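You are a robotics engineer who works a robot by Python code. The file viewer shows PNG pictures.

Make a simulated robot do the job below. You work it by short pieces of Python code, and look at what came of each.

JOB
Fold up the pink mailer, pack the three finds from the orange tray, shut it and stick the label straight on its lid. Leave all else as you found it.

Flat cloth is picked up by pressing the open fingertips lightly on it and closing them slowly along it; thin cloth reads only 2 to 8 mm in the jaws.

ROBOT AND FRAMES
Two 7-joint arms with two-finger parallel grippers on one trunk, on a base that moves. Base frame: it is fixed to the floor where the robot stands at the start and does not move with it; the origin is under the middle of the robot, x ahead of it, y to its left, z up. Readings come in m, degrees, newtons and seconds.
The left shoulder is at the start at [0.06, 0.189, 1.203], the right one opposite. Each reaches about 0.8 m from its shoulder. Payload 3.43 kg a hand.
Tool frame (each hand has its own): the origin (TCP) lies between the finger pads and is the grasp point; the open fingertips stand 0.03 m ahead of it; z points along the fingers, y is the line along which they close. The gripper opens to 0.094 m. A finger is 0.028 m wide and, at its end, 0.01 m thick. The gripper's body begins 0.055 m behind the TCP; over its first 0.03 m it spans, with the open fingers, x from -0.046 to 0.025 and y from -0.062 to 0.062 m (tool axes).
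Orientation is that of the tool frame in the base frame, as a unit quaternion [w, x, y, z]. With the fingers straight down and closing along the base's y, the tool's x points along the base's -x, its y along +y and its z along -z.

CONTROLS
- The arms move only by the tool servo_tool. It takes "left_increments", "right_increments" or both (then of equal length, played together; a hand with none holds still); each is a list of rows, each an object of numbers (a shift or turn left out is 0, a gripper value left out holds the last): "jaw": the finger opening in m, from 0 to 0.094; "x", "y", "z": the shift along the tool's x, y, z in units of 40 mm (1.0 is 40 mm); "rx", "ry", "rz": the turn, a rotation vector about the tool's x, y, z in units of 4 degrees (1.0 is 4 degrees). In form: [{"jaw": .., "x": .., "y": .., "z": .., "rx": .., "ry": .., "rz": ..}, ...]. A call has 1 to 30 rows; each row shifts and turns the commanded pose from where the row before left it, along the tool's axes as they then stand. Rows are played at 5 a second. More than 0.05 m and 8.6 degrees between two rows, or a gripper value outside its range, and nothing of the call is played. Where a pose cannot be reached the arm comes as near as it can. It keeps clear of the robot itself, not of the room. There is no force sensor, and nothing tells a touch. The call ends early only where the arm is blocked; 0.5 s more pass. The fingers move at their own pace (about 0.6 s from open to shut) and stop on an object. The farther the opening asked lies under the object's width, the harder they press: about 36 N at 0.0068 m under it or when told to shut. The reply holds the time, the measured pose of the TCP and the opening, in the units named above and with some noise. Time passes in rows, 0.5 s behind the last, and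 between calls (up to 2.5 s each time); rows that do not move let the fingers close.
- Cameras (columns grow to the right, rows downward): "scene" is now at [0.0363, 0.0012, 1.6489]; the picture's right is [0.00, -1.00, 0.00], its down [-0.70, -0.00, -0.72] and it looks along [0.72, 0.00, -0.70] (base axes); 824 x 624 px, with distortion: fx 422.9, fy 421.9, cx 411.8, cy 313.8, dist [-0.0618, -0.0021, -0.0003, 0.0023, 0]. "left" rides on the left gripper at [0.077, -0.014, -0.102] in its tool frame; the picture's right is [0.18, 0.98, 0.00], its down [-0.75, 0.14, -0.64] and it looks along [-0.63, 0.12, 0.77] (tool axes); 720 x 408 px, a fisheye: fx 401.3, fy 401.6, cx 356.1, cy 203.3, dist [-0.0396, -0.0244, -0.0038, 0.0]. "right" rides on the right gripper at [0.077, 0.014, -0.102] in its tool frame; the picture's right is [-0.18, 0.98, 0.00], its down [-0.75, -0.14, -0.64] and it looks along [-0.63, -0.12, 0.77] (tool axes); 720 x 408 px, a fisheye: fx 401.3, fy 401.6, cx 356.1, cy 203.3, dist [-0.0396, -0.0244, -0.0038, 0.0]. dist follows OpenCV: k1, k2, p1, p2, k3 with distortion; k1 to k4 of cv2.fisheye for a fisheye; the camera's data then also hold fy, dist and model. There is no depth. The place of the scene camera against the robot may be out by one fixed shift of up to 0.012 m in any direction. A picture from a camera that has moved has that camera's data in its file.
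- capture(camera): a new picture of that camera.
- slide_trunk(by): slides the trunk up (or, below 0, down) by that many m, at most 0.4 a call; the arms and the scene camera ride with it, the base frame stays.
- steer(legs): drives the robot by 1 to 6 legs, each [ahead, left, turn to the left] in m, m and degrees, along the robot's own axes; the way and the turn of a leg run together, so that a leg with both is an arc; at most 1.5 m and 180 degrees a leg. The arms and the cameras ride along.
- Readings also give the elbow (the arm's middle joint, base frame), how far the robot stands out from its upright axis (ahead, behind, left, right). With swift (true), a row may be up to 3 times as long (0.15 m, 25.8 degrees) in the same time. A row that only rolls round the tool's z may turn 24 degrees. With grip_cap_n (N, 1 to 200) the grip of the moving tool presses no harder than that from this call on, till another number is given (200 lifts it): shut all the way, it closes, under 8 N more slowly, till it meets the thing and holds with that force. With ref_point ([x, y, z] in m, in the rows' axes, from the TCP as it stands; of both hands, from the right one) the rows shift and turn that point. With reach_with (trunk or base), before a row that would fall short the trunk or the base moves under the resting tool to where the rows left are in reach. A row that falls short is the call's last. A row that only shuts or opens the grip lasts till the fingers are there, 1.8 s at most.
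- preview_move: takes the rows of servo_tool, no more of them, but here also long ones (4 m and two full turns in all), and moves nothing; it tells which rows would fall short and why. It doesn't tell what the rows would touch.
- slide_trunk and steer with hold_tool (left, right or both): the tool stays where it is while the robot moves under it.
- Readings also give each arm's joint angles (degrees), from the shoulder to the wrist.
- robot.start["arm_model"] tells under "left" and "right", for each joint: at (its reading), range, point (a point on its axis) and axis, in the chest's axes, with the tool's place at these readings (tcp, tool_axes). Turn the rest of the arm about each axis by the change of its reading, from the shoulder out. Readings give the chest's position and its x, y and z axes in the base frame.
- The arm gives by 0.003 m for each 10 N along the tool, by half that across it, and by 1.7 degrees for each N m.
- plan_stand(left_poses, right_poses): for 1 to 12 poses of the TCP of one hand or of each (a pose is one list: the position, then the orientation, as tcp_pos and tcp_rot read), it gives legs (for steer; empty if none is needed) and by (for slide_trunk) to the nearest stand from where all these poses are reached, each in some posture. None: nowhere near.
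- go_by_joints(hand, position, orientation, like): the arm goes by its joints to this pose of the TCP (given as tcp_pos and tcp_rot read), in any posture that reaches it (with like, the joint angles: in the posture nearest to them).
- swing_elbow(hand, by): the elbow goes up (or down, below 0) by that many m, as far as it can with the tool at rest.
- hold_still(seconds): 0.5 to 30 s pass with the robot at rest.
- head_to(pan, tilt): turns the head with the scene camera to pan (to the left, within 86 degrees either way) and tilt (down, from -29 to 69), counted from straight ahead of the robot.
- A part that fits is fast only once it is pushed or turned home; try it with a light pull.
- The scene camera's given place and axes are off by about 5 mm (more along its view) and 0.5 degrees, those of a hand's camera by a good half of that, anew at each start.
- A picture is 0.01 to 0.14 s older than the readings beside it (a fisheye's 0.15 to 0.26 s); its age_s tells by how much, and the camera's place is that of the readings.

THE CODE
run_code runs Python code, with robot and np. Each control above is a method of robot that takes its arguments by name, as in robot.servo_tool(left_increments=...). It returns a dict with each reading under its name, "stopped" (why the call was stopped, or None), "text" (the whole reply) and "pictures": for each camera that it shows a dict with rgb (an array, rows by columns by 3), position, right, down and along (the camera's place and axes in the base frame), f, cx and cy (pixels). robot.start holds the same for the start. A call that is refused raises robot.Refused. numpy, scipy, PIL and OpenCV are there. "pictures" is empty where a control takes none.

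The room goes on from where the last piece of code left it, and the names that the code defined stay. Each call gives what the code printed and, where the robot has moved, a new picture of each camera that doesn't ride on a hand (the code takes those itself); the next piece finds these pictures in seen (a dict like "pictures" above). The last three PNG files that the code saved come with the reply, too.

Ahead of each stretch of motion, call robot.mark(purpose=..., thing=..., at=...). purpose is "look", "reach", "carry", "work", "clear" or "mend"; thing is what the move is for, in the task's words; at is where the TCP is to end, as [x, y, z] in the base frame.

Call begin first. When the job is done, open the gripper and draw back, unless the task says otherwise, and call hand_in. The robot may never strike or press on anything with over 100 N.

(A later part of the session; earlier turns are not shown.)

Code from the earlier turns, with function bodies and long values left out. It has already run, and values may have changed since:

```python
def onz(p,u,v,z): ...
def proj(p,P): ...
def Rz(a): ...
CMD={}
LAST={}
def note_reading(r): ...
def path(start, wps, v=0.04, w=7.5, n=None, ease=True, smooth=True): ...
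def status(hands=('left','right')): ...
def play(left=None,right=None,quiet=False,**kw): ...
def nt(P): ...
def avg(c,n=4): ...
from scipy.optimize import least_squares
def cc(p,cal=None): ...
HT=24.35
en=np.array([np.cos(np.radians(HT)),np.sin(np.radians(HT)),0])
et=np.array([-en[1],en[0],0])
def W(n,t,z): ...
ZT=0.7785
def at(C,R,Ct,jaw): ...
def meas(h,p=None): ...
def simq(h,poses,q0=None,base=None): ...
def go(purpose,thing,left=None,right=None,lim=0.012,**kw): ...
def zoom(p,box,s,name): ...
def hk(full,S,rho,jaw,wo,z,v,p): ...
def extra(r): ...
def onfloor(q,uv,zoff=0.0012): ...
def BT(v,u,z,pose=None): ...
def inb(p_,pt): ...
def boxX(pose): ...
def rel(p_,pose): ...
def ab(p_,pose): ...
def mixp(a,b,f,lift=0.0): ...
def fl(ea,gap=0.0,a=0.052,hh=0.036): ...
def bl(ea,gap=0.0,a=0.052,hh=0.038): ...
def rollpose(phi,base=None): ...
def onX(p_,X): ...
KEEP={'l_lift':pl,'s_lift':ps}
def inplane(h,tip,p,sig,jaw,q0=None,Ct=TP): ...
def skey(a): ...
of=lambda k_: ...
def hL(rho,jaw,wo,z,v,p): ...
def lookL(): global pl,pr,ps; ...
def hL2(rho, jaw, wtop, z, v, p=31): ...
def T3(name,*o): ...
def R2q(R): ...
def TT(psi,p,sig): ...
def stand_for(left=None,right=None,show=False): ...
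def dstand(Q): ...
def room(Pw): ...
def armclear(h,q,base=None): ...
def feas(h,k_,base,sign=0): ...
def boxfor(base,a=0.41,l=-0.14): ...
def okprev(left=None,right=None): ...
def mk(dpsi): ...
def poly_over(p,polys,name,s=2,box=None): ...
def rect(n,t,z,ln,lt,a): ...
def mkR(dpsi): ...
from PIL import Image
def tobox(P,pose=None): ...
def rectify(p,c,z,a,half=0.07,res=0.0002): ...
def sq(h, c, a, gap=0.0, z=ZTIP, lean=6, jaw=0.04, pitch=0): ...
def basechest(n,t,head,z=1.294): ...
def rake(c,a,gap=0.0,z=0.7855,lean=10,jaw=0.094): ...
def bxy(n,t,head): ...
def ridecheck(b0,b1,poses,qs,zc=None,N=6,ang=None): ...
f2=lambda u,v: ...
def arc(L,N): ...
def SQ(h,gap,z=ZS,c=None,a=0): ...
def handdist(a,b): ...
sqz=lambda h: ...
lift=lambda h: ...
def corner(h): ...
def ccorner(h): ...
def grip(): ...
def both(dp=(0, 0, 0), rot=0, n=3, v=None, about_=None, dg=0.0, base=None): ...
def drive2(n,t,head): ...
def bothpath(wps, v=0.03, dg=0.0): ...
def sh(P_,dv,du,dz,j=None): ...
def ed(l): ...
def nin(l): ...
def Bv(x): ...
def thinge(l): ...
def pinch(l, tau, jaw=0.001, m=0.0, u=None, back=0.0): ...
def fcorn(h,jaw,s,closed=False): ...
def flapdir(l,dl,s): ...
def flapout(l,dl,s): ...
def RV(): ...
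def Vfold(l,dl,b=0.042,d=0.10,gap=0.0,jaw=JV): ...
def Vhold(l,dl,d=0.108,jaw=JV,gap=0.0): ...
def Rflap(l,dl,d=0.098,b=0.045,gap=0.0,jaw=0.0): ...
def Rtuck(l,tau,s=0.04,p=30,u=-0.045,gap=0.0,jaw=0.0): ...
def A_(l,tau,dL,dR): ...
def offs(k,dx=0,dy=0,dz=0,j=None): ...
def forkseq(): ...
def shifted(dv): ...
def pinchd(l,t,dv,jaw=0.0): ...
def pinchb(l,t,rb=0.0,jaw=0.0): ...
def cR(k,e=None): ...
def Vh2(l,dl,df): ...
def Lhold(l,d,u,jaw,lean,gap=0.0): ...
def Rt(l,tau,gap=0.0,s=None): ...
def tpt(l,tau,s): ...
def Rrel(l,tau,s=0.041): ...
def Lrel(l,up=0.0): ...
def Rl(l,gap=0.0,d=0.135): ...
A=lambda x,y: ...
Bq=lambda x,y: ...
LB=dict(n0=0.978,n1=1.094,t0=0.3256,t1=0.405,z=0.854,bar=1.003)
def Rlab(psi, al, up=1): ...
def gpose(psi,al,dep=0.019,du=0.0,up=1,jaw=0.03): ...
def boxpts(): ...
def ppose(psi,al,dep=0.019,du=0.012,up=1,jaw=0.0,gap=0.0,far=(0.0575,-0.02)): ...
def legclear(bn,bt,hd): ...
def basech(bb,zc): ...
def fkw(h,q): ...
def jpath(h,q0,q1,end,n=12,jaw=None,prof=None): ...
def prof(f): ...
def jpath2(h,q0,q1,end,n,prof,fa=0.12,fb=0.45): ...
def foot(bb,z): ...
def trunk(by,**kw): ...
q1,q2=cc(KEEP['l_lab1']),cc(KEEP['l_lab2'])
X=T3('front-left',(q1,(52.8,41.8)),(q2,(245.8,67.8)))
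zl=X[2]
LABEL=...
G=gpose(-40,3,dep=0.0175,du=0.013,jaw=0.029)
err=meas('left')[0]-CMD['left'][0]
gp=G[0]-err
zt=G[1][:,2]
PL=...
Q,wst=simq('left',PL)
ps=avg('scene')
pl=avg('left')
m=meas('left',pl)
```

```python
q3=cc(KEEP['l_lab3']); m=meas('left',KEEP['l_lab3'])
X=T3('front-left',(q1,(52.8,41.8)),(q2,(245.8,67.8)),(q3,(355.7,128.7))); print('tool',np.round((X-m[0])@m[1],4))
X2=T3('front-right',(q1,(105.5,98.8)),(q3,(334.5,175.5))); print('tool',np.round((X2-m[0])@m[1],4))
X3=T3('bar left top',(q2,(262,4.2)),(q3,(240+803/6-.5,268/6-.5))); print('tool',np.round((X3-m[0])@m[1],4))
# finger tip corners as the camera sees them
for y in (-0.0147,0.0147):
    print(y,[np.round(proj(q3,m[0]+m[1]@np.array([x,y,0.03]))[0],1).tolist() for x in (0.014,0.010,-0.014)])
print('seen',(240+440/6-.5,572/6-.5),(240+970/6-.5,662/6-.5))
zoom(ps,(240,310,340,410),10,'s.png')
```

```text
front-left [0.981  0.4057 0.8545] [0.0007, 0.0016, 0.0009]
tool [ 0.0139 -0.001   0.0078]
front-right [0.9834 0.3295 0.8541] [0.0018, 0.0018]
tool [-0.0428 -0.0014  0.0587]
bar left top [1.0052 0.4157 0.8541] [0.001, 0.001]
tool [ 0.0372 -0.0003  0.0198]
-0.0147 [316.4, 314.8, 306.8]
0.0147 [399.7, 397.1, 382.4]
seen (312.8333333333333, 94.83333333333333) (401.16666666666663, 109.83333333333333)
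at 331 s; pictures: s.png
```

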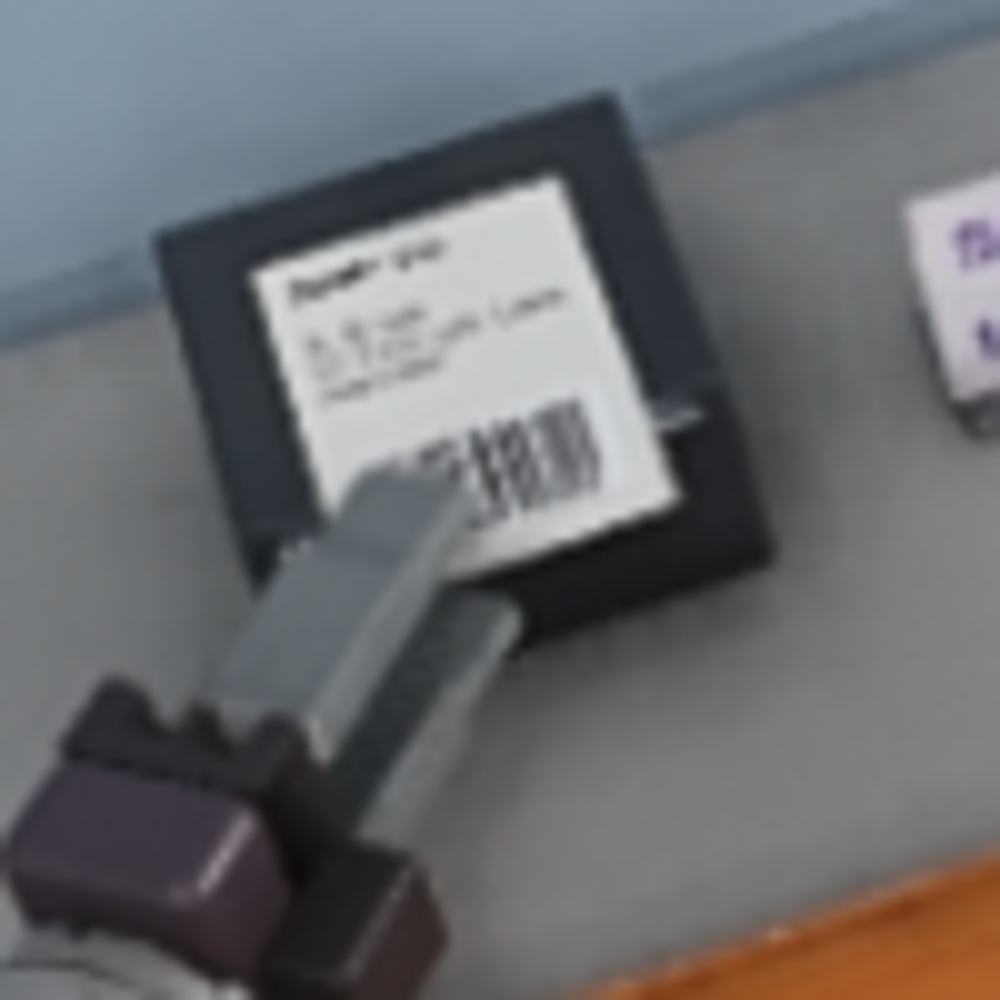

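```python
robot.mark(purpose='work',thing='label',at=list(map(float,CMD['left'][0])))
r=play(left=[(CMD['left'][0],CMD['left'][1],0.0)],grip_cap_n=200)
ps=avg('scene'); pl=avg('left'); KEEP['l_lab4']=pl; KEEP['s_lab4']=ps
zoom(pl,(240,0,480,220),5,'l2.png'); zoom(ps,(240,310,340,410),10,'s.png')
```

```text
t 331.2 rows 1
left pos [0.7149 0.7623 0.8577] err mm [ 1.8 -1.   0.4] rot err [ 0.  -0.2 -0. ] jaw 0.0 q [25.0, 76.4, 51.6, 26.3, -44.0, -68.8, -70.8]
at 331 s; pictures: scene, l2.png, s.png
```

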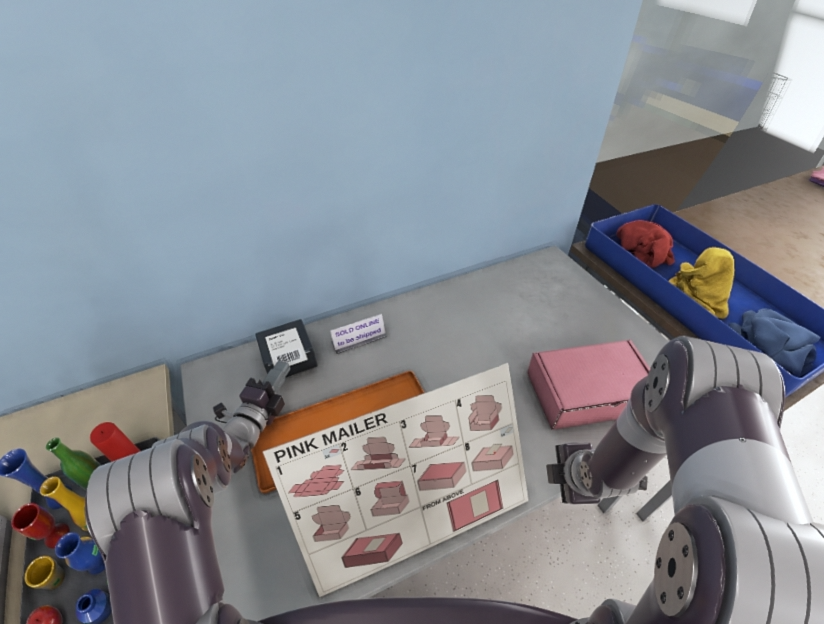

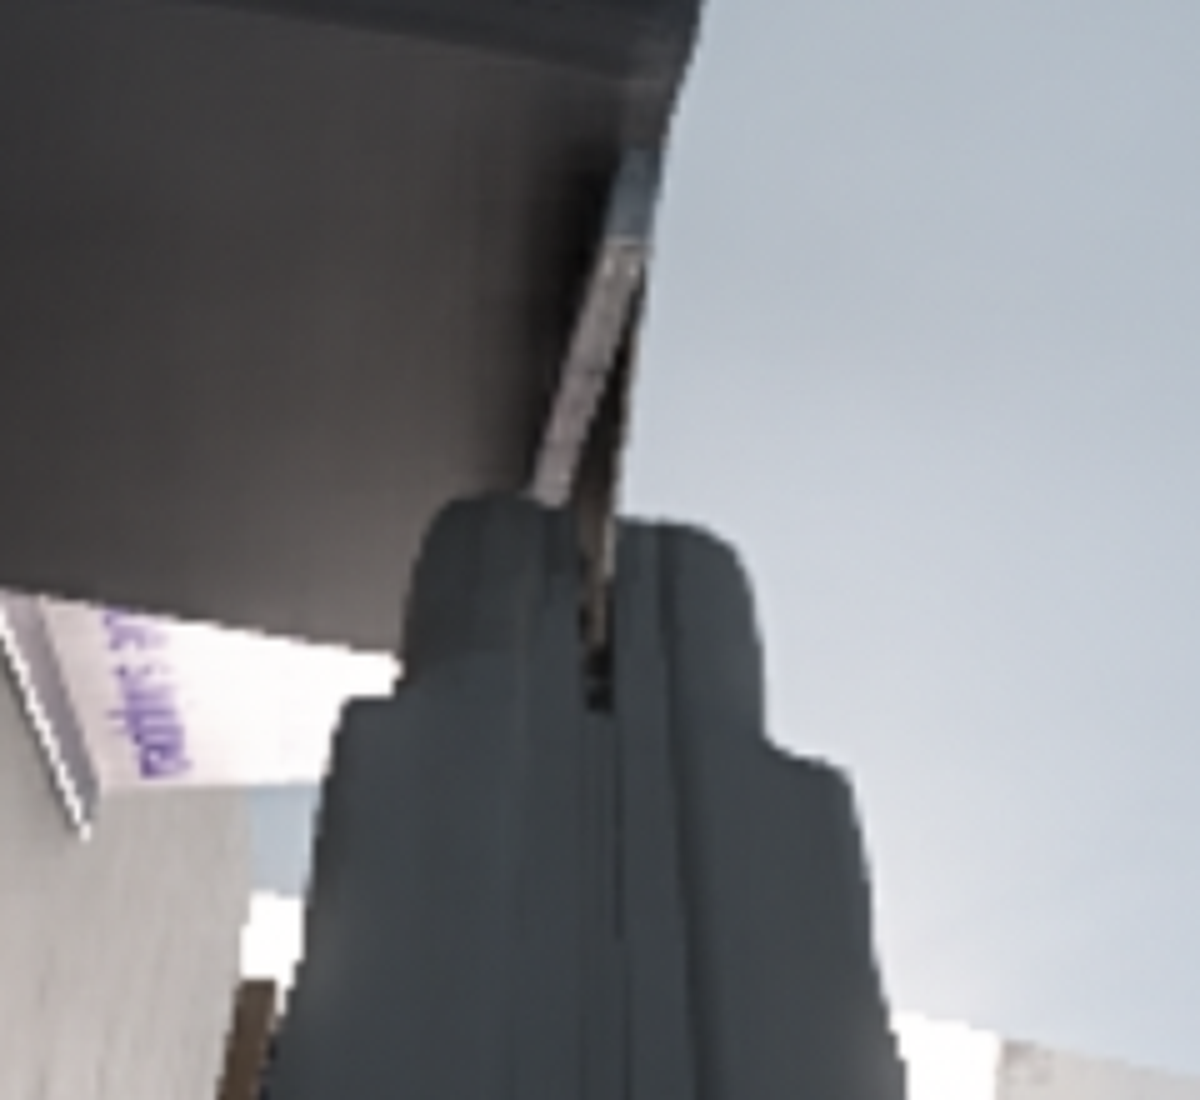

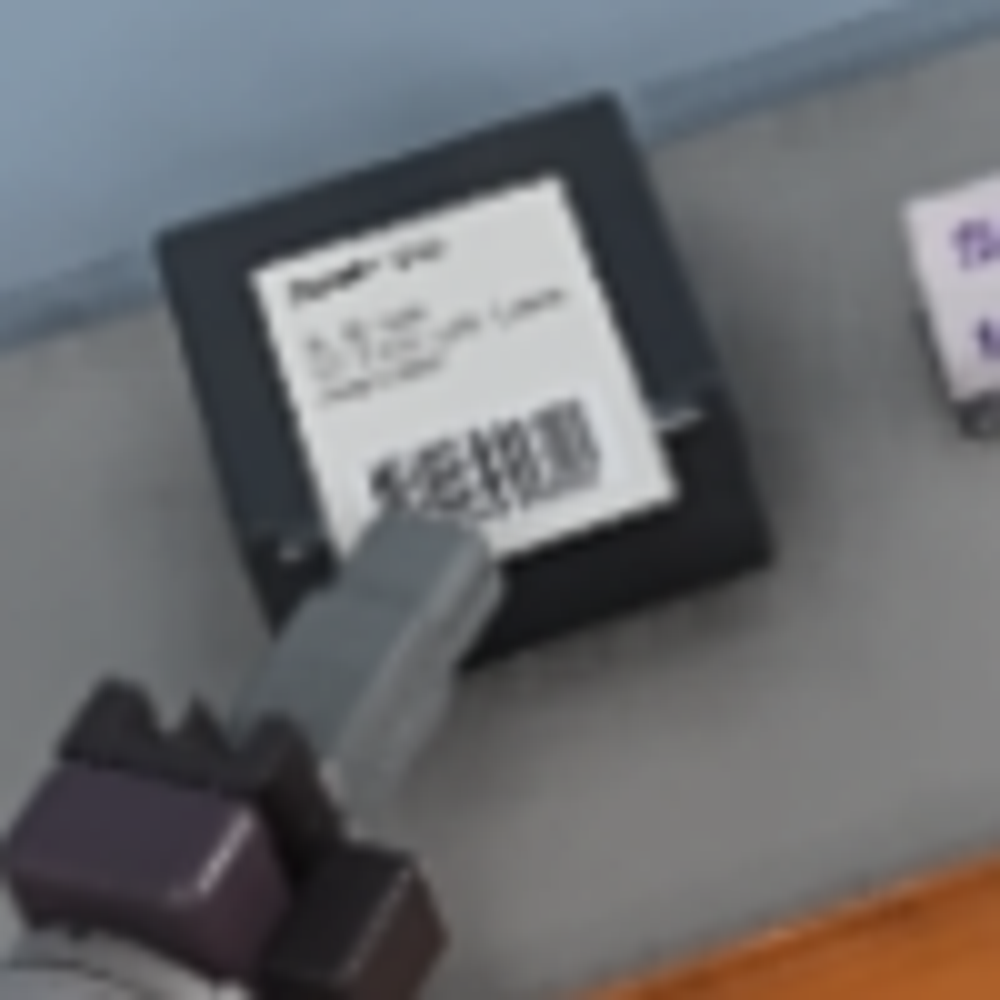

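```python
GP=np.array([0.006,0,0.022])   # middle of the pinched patch, tool frame
c0=CMD['left'][0]+CMD['left'][1]@GP
def lp(dn,dt,dz,al,psi=-40,c=None): return at((c0 if c is None else c)+dn*en+dt*et+np.array([0,0,dz]),Rz(HT)@Rlab(psi,al),GP,0.0)
PL=path(CMD['left'],[lp(0.002,0,0.025,10)],v=0.006,w=3)
r=go('work','label',left=PL,lim=0.01)
ps=avg('scene'); pl=avg('left'); KEEP['l_lab5']=pl; KEEP['s_lab5']=ps
zoom(pl,(200,0,480,220),4,'l2.png'); zoom(ps,(240,310,340,410),10,'s.png')
```

```text
every row is in reach
t 332.7 rows 6
left pos [0.7174 0.7625 0.884 ] err mm [ 2.2 -1.7 -0.8] rot err [ 0.2 -0.1  0.1] jaw 0.0 q [24.8, 64.5, 55.9, 34.1, -45.9, -63.8, -65.6]
at 333 s; pictures: scene, l2.png, s.png
```

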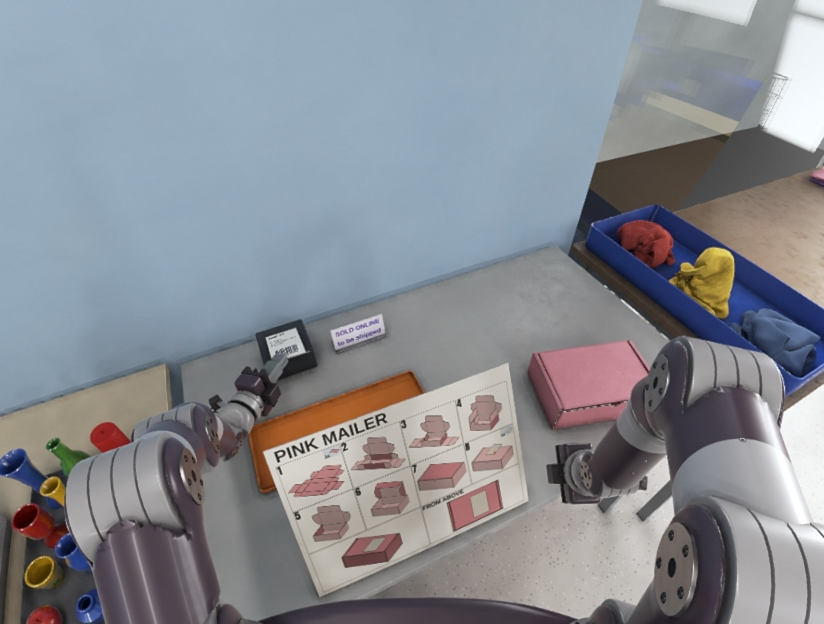

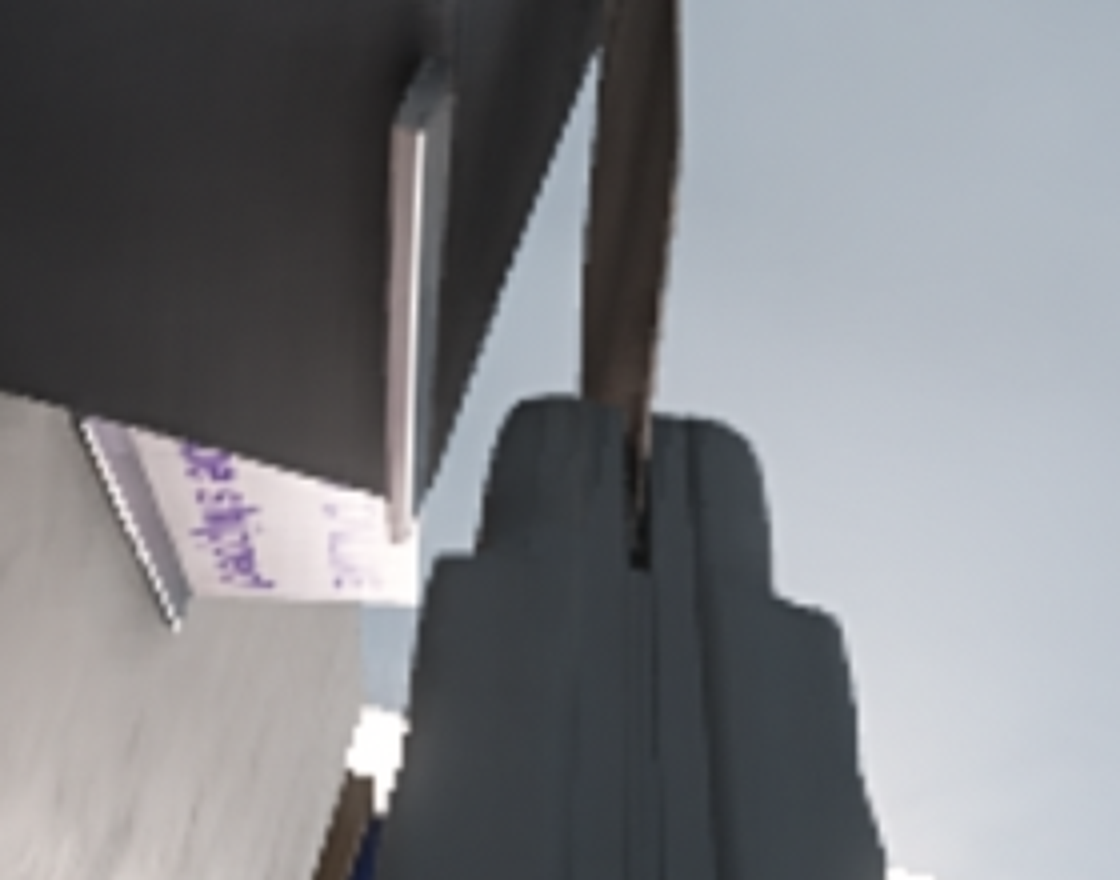

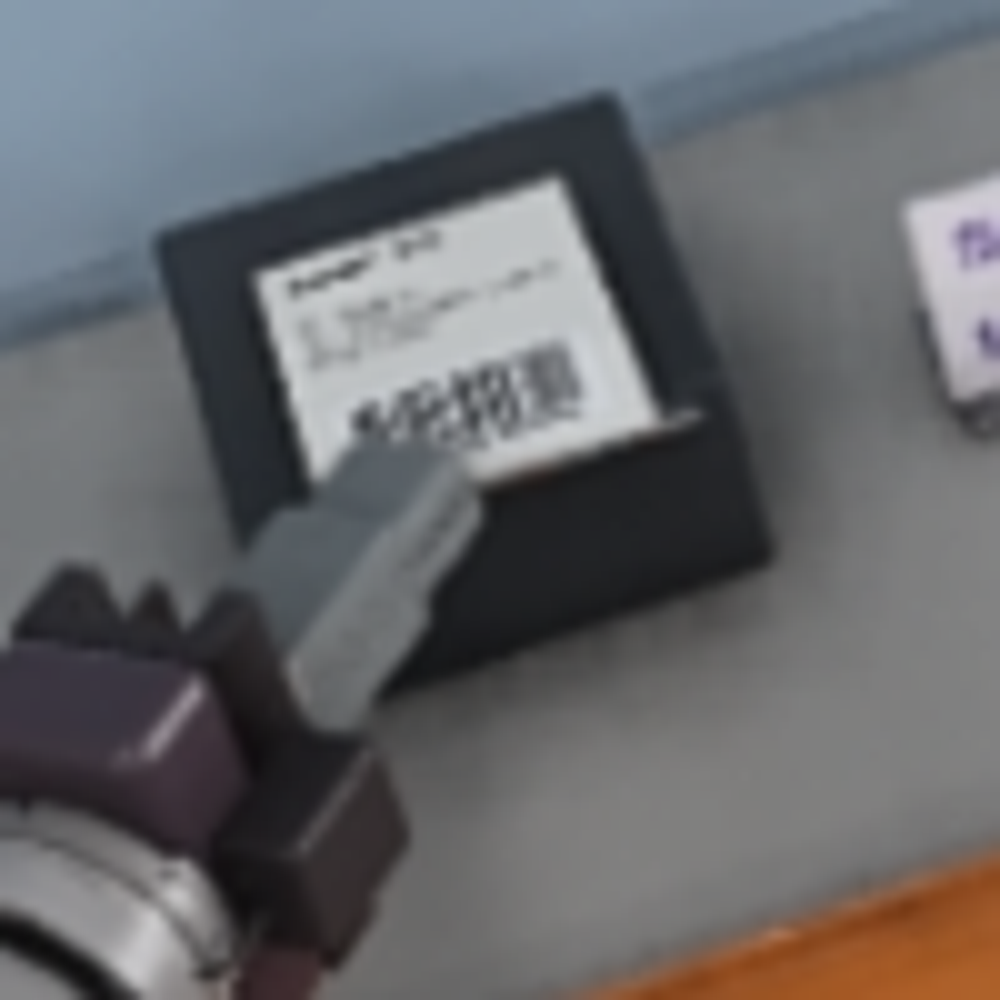

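```python
PL=path(CMD['left'],[lp(0.002,0,0.062,10)],v=0.008,w=3)
r=go('work','label',left=PL,lim=0.01)
ps=avg('scene'); pl=avg('left'); KEEP['l_lab6']=pl; KEEP['s_lab6']=ps
zoom(pl,(100,0,480,220),4,'l2.png'); zoom(ps,(230,300,330,400),10,'s.png')
```

```text
every row is in reach
t 334.2 rows 6
left pos [0.7177 0.7625 0.9208] err mm [ 2.5 -1.7 -1. ] rot err [ 0.2 -0.2  0.1] jaw 0.0 q [24.8, 55.1, 59.5, 39.3, -46.1, -63.3, -65.1]
at 334 s; pictures: scene, l2.png, s.png
```

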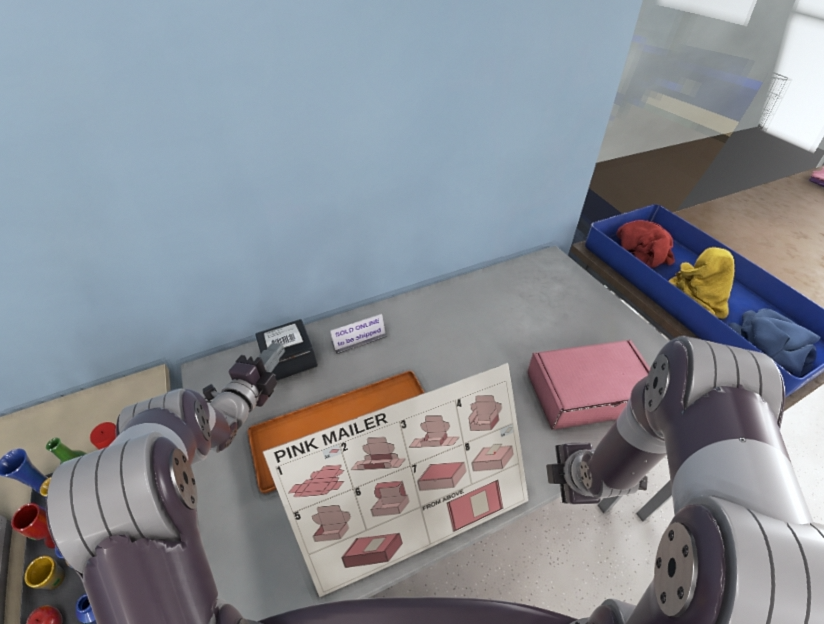

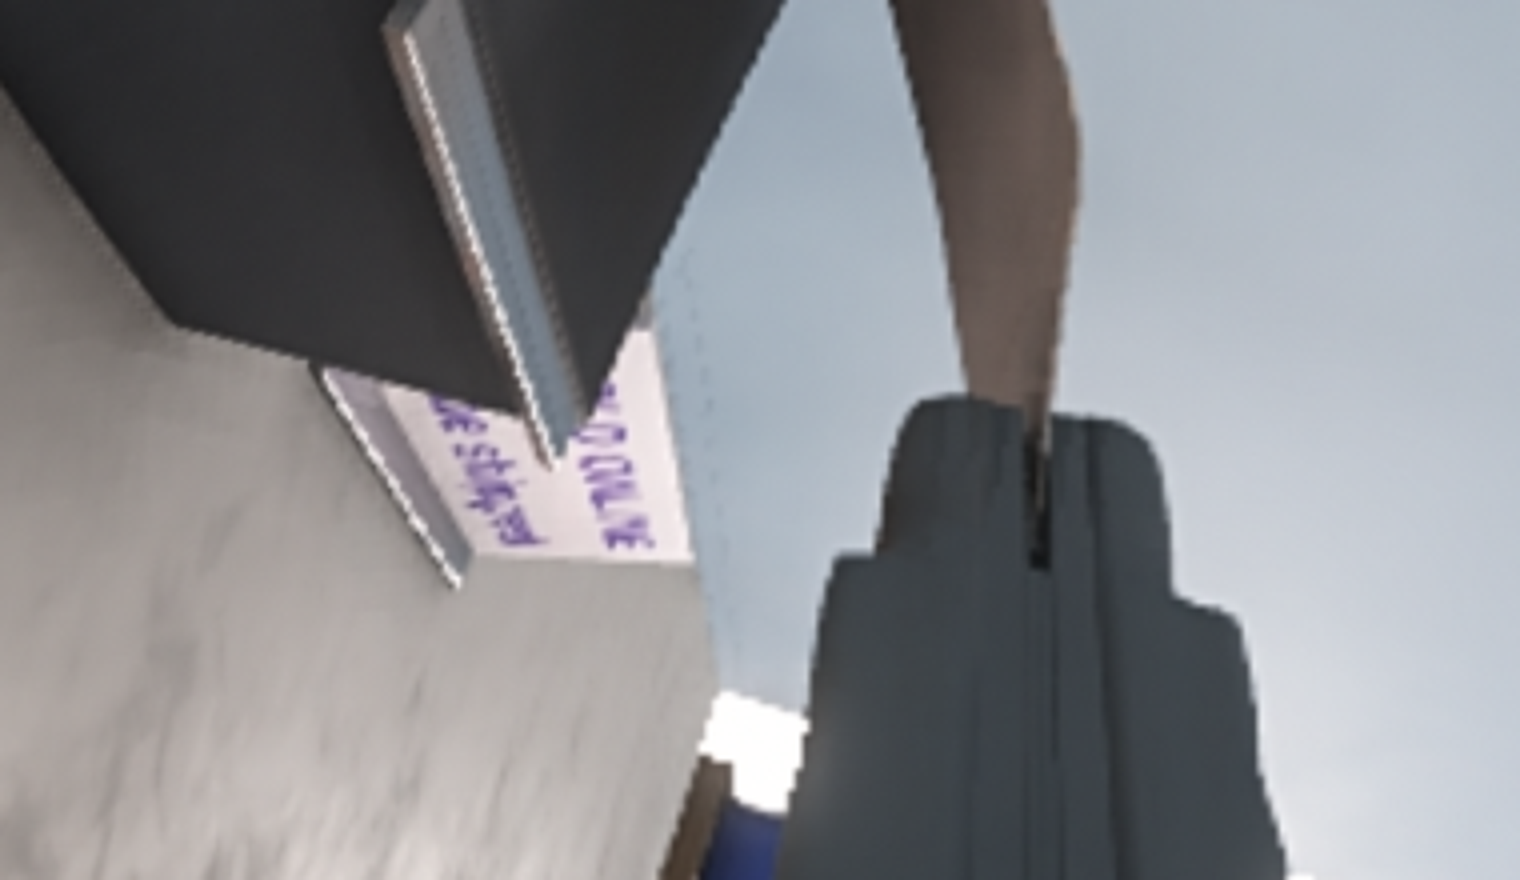

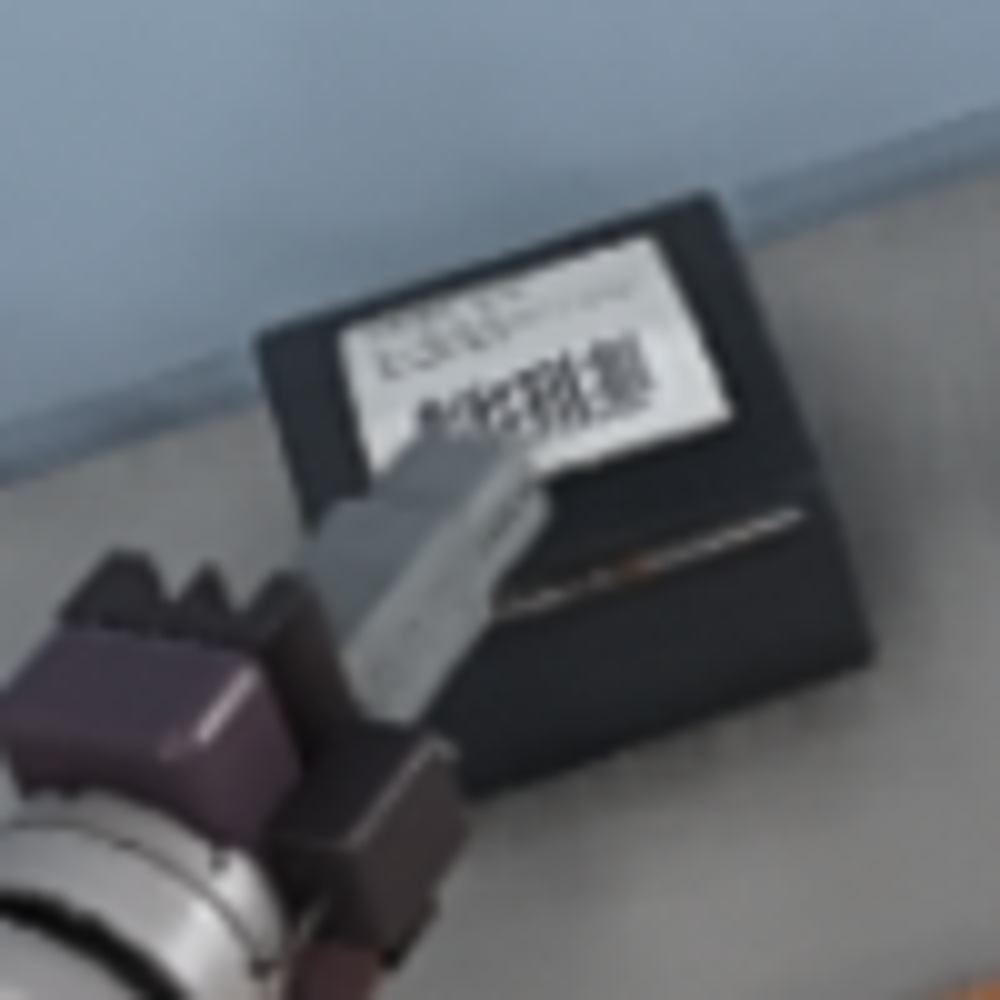

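```python
robot.mark(purpose='carry',thing='label',at=list(map(float,CMD['left'][0]+[0,0,0.11])))
r=trunk(0.11)
ps=avg('scene'); pl=avg('left'); KEEP['l_lab7']=pl; KEEP['s_lab7']=ps
zoom(pl,(100,0,480,220),4,'l2.png'); zoom(ps,(230,310,330,410),10,'s.png')
```

```text
stopped None chest z 1.1843 1.2866
left pos [0.7178 0.7609 1.0292] err mm [ 2.6 -3.3 -2.6] rot err [ 0.2 -0.1  0.1] jaw 0.0 q [24.8, 53.8, 59.3, 40.8, -46.1, -63.4, -65.1]
right pos [0.4703 0.1856 0.9744] err mm [-1.4 -1.7  0.3] rot err [-0.2 -0.  -0.1] jaw 0.0 q [19.1, 13.8, 67.9, 93.8, -23.4, -19.9, -86.0]
at 336 s; pictures: scene, l2.png, s.png
```

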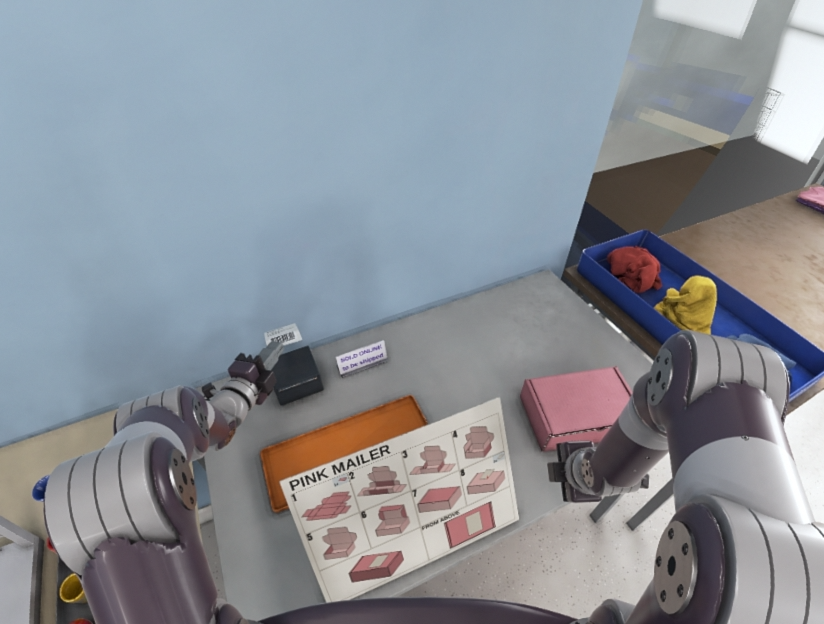

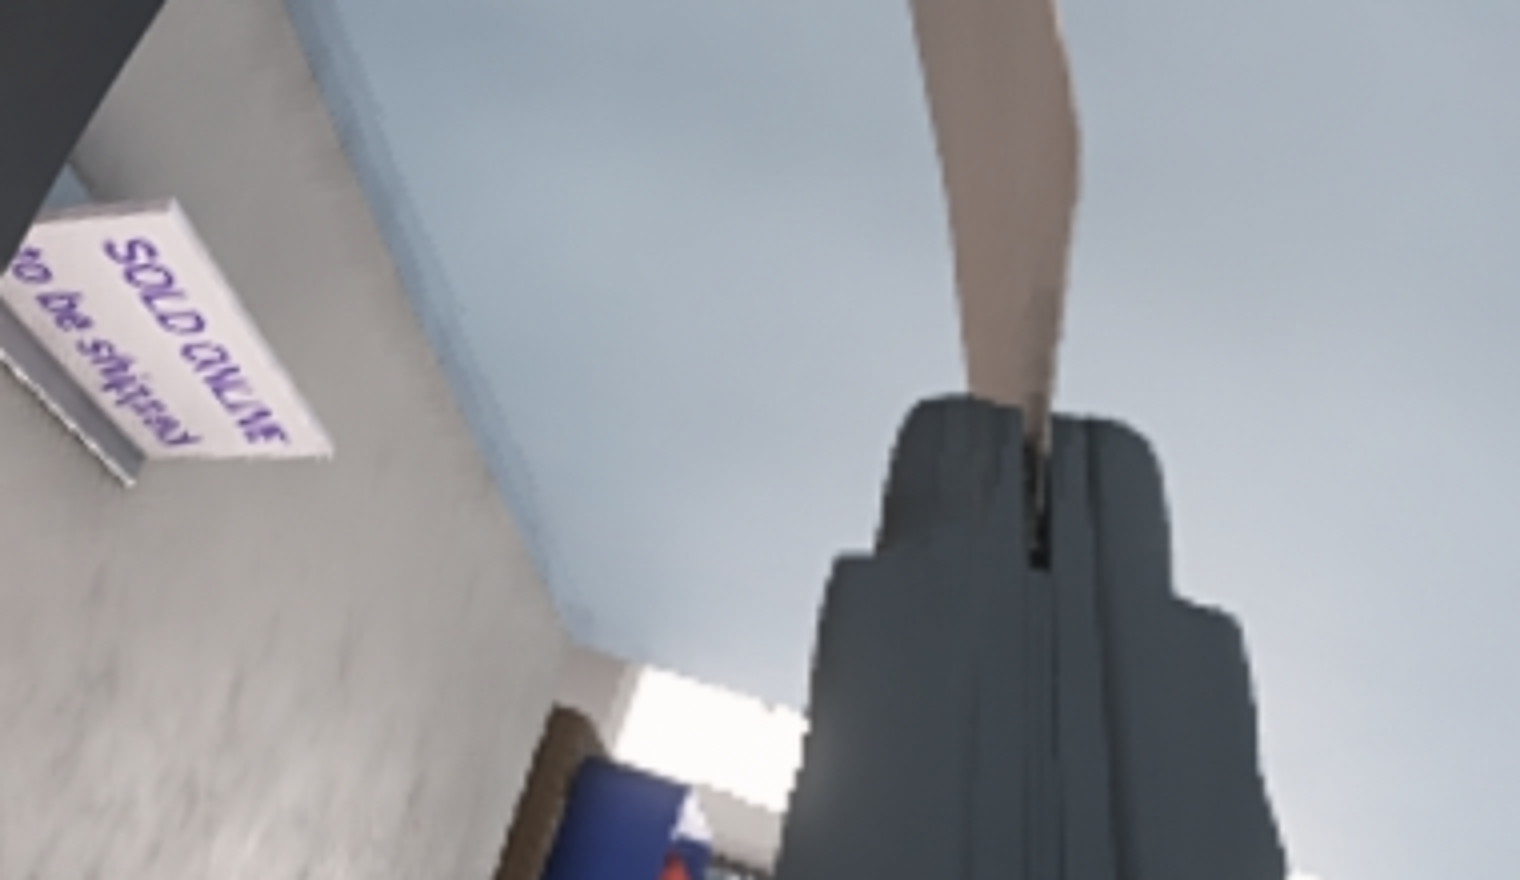

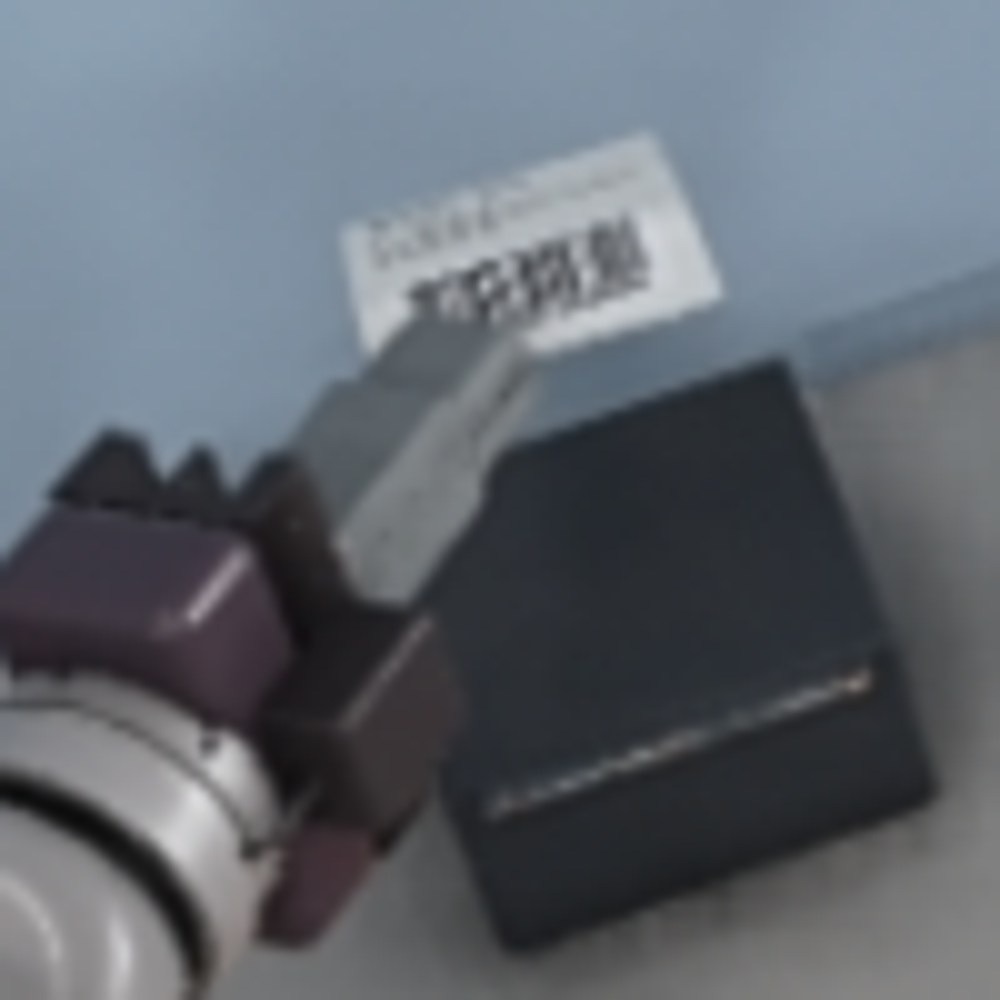

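```python
m3=meas('left',KEEP['l_lab3'])
# label frame in the tool frame, as gripped: origin = middle of front edge
O_t=(W(0.9815,0.3678,0.8545)-m3[0])@m3[1]; O_t[1]=0
LW,LL=0.0765,0.1125
Rl0=Rlab(-40,0).T      # label axes (far,left,up) in the tool frame
def lab_pts(ps_,par,ss,ww):
    dx,dy,yaw,D,s0=par; S=np.linspace(0,LL,120); sg=np.clip((S-s0)/(LL-s0),0,1); th=np.radians(D)*(1-(1-sg)**3)
    X=np.r_[0,np.cumsum(np.cos((th[1:]+th[:-1])/2))*(S[1]-S[0])]; Z=-np.r_[0,np.cumsum(np.sin((th[1:]+th[:-1])/2))*(S[1]-S[0])]
    ss=np.atleast_1d(ss); ww=np.broadcast_to(ww,ss.shape)
    Q=np.c_[np.interp(ss,S,X),ww*LW/2,np.interp(ss,S,Z)]@Rz(yaw).T+[dx,dy,0]
    return (Q@Rl0.T+O_t)@ps_[1].T+ps_[0]
def lab_poly(ps_,par):
    ss=np.linspace(0,LL,9); return np.vstack([lab_pts(ps_,par,ss,1),lab_pts(ps_,par,ss[::-1],-1)])
def edge_res(q,Pw,uv):
    U=np.array(proj(q,Pw)); d=np.linalg.norm(U-uv,axis=1); i=int(np.clip(np.argmin(d),1,len(U)-2)); t_=U[i+1]-U[i-1]; t_/=np.linalg.norm(t_)
    return (np.array(uv)-U[i])@np.array([-t_[1],t_[0]])
m7=meas('left',pl); qs_,ql_=cc(ps),cc(pl)
S_=lambda x,y:np.array([230+x/10-.5,310+y/10-.5]); L_=lambda x,y:np.array([100+x/4-.5,y/4-.5])
def fres(x):
    par=x[:5]; sh=np.r_[x[5:7]]; ss=np.linspace(0,LL,200); r=[]
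    for s,w,uv in ((LL,1,S_(338,226)),(LL,-1,S_(650,130)),(0,-1,S_(726,297))): r+=list((np.array(proj(qs_,lab_pts(m7,par,[s],w)))[0]+sh-uv)/0.4)
    r.append(edge_res(qs_,lab_pts(m7,par,ss,1),S_(366,352)-sh)/0.4)
    for uv in (L_(908,2),L_(940,170),L_(968,390)): r.append(edge_res(ql_,lab_pts(m7,par,ss,-1),uv)/1.0)
    for uv in (L_(1052,2),L_(1080,150),L_(1052,400)): r.append(edge_res(ql_,lab_pts(m7,par,ss,1),uv)/1.5)
    return np.r_[r,x[0]/0.001,x[1]/0.001,x[2]/3,(x[4]-0.018)/0.006,sh/1.5]
sol=least_squares(fres,[0,0,0,25,0.018,0,0],x_scale=[.001,.001,1,1,.001,1,1]); LP=sol.x[:5]; print(np.round(sol.x,4),np.round(sol.fun,1))
gp_=m7[0]+m7[1]@GP; print('far edge rel. grip',np.round(nt(lab_pts(m7,LP,[LL],0)[0])-nt(gp_),4),'front mid',np.round(nt(lab_pts(m7,LP,[0],0)[0])-nt(gp_),4))
poly_over(ps,[lab_poly(m7,LP)],'s.png',10,(230,310,330,410)); poly_over(pl,[lab_poly(m7,LP)],'l2.png',4,(200,0,480,220))
```

```text
[ 0.0003  0.0001  0.5322 17.7005  0.0179  1.2769  1.339 ] [-0.3 -0.5 -1.  -0.8  0.2  1.3 -0.9  0.9  0.5 -0.2 -1.3  1.2 -0.4  0.3  0.1  0.2 -0.   0.9  0.9]
far edge rel. grip [ 0.0995 -0.0215 -0.0392] front mid [-0.0049 -0.0226  0.0008]
at 336 s; pictures: s.png, l2.png
```

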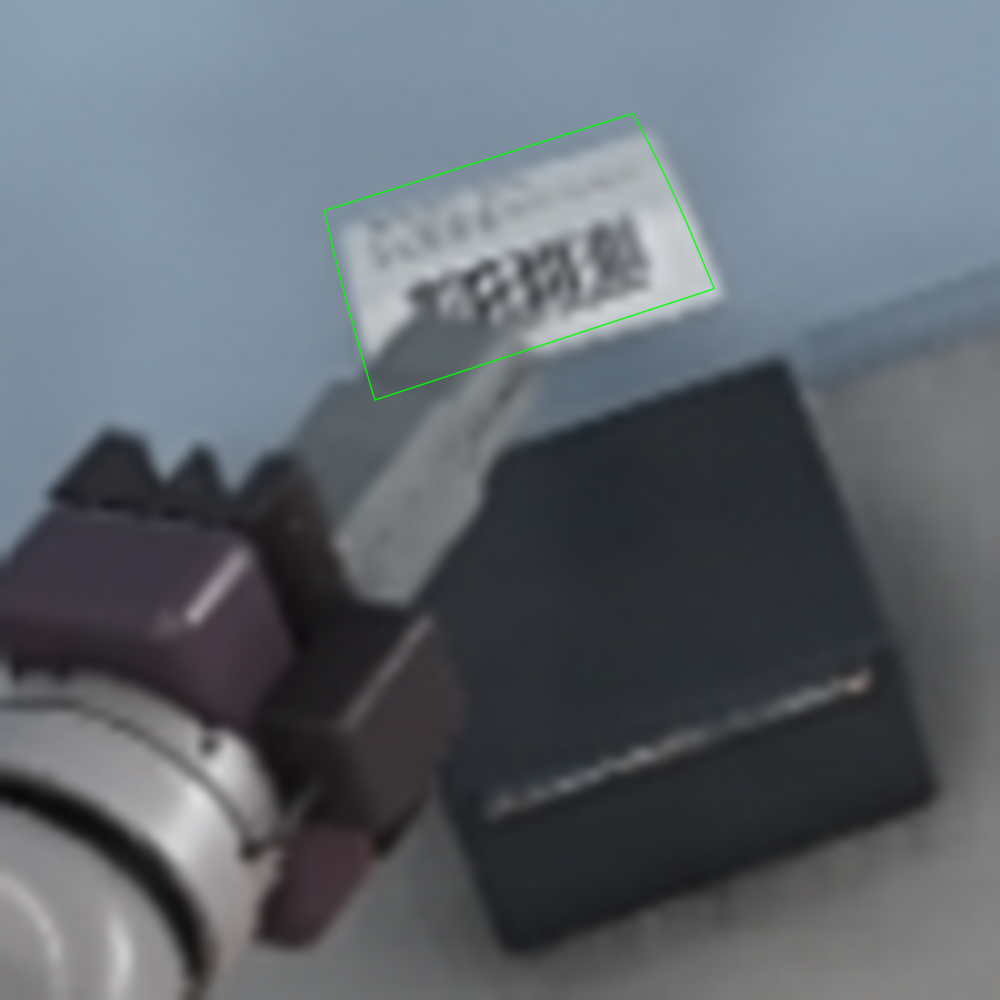

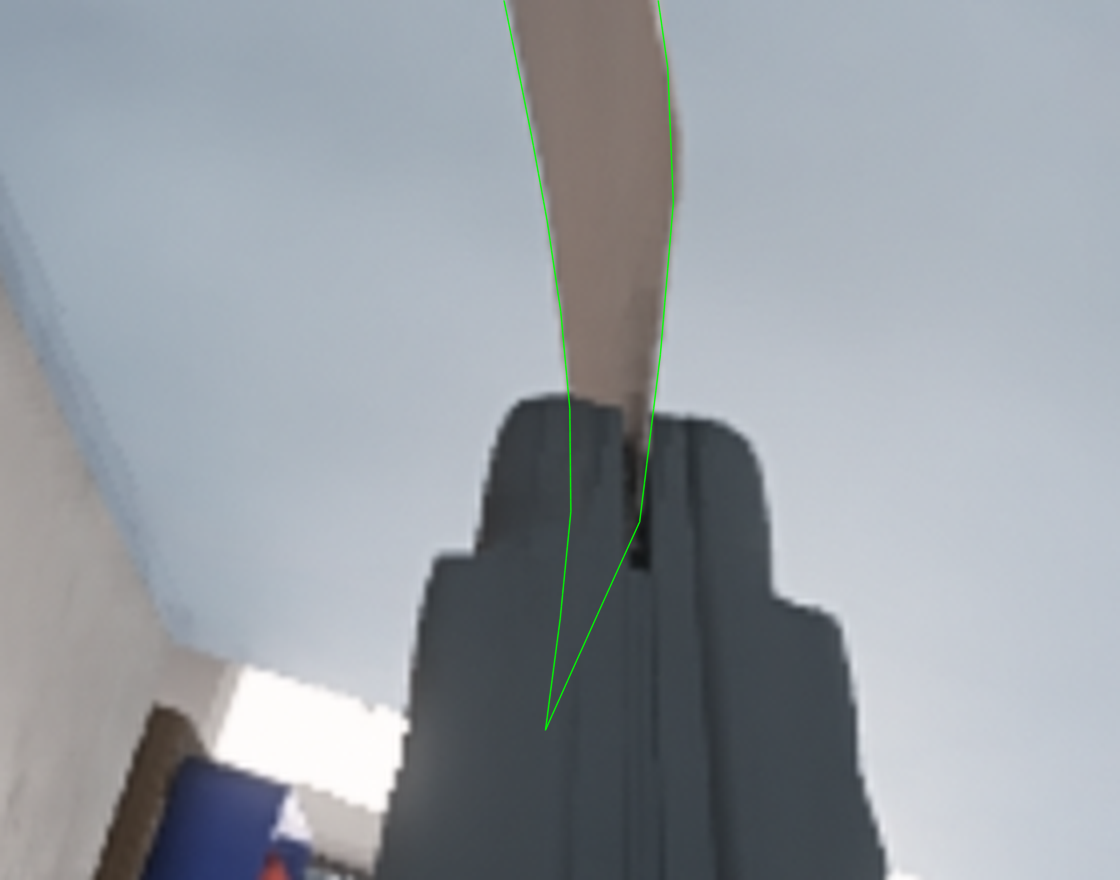

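```python
def enh(p,box,s):
    a=np.array(Image.fromarray(p['rgb']).crop(box).resize(((box[2]-box[0])*s,(box[3]-box[1])*s),Image.BICUBIC)).astype(float)
    ref=a[a.shape[0]//3,a.shape[1]//2]; return np.clip(128+(a-ref)*6,0,255).astype(np.uint8)
pl8=avg('left',10)
Image.fromarray(np.hstack([enh(KEEP['l_lab5'],(320,0,385,120),8),enh(KEEP['l_lab6'],(320,0,385,120),8),enh(pl8,(320,0,385,120),8)])).save('e.png')
ql_=cc(pl8); g_=pl8['rgb'].astype(float)[...,2]
ss=np.linspace(0,LL,400); U=np.array(proj(ql_,lab_pts(m7,LP,ss,1))); U2=np.array(proj(ql_,lab_pts(m7,LP,ss,-1)))
for y in range(0,100,5):
    row=g_[y]; i=355+np.argmax(np.diff(row[355:380])); w_=np.diff(row[i-2:i+4]).clip(0); xr=i-2+0.5+(w_*np.arange(5)).sum()/w_.sum()
    j=318+np.argmin(np.diff(row[318:350])); w_=(-np.diff(row[j-2:j+4])).clip(0); xl=j-2+0.5+(w_*np.arange(5)).sum()/w_.sum()
    print(y,round(xr,2),'s',round(np.interp(-y,-U[:,1],ss)*1000),'|',round(xl,2),'s',round(np.interp(-y,-U2[:,1],ss)*1000))
```

```text
0 362.91 s 50 | 326.79 s 109
5 363.5 s 47 | 327.82 s 105
10 365.21 s 45 | 328.53 s 101
15 366.44 s 43 | 329.54 s 98
20 367.22 s 41 | 330.52 s 94
25 367.97 s 38 | 331.32 s 90
30 368.87 s 36 | 332.35 s 87
35 369.55 s 34 | 333.45 s 83
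40 369.27 s 32 | 334.69 s 80
45 369.16 s 30 | 335.05 s 77
50 368.74 s 28 | 336.3 s 73
55 367.77 s 26 | 336.62 s 70
60 367.29 s 24 | 337.35 s 67
65 366.67 s 23 | 337.99 s 64
70 366.01 s 21 | 338.27 s 61
75 365.34 s 19 | 339.16 s 58
80 364.91 s 17 | 339.68 s 55
85 364.03 s 15 | 339.97 s 52
90 363.36 s 13 | 340.93 s 49
95 362.85 s 12 | 341.34 s 46
at 336 s; pictures: e.png
```

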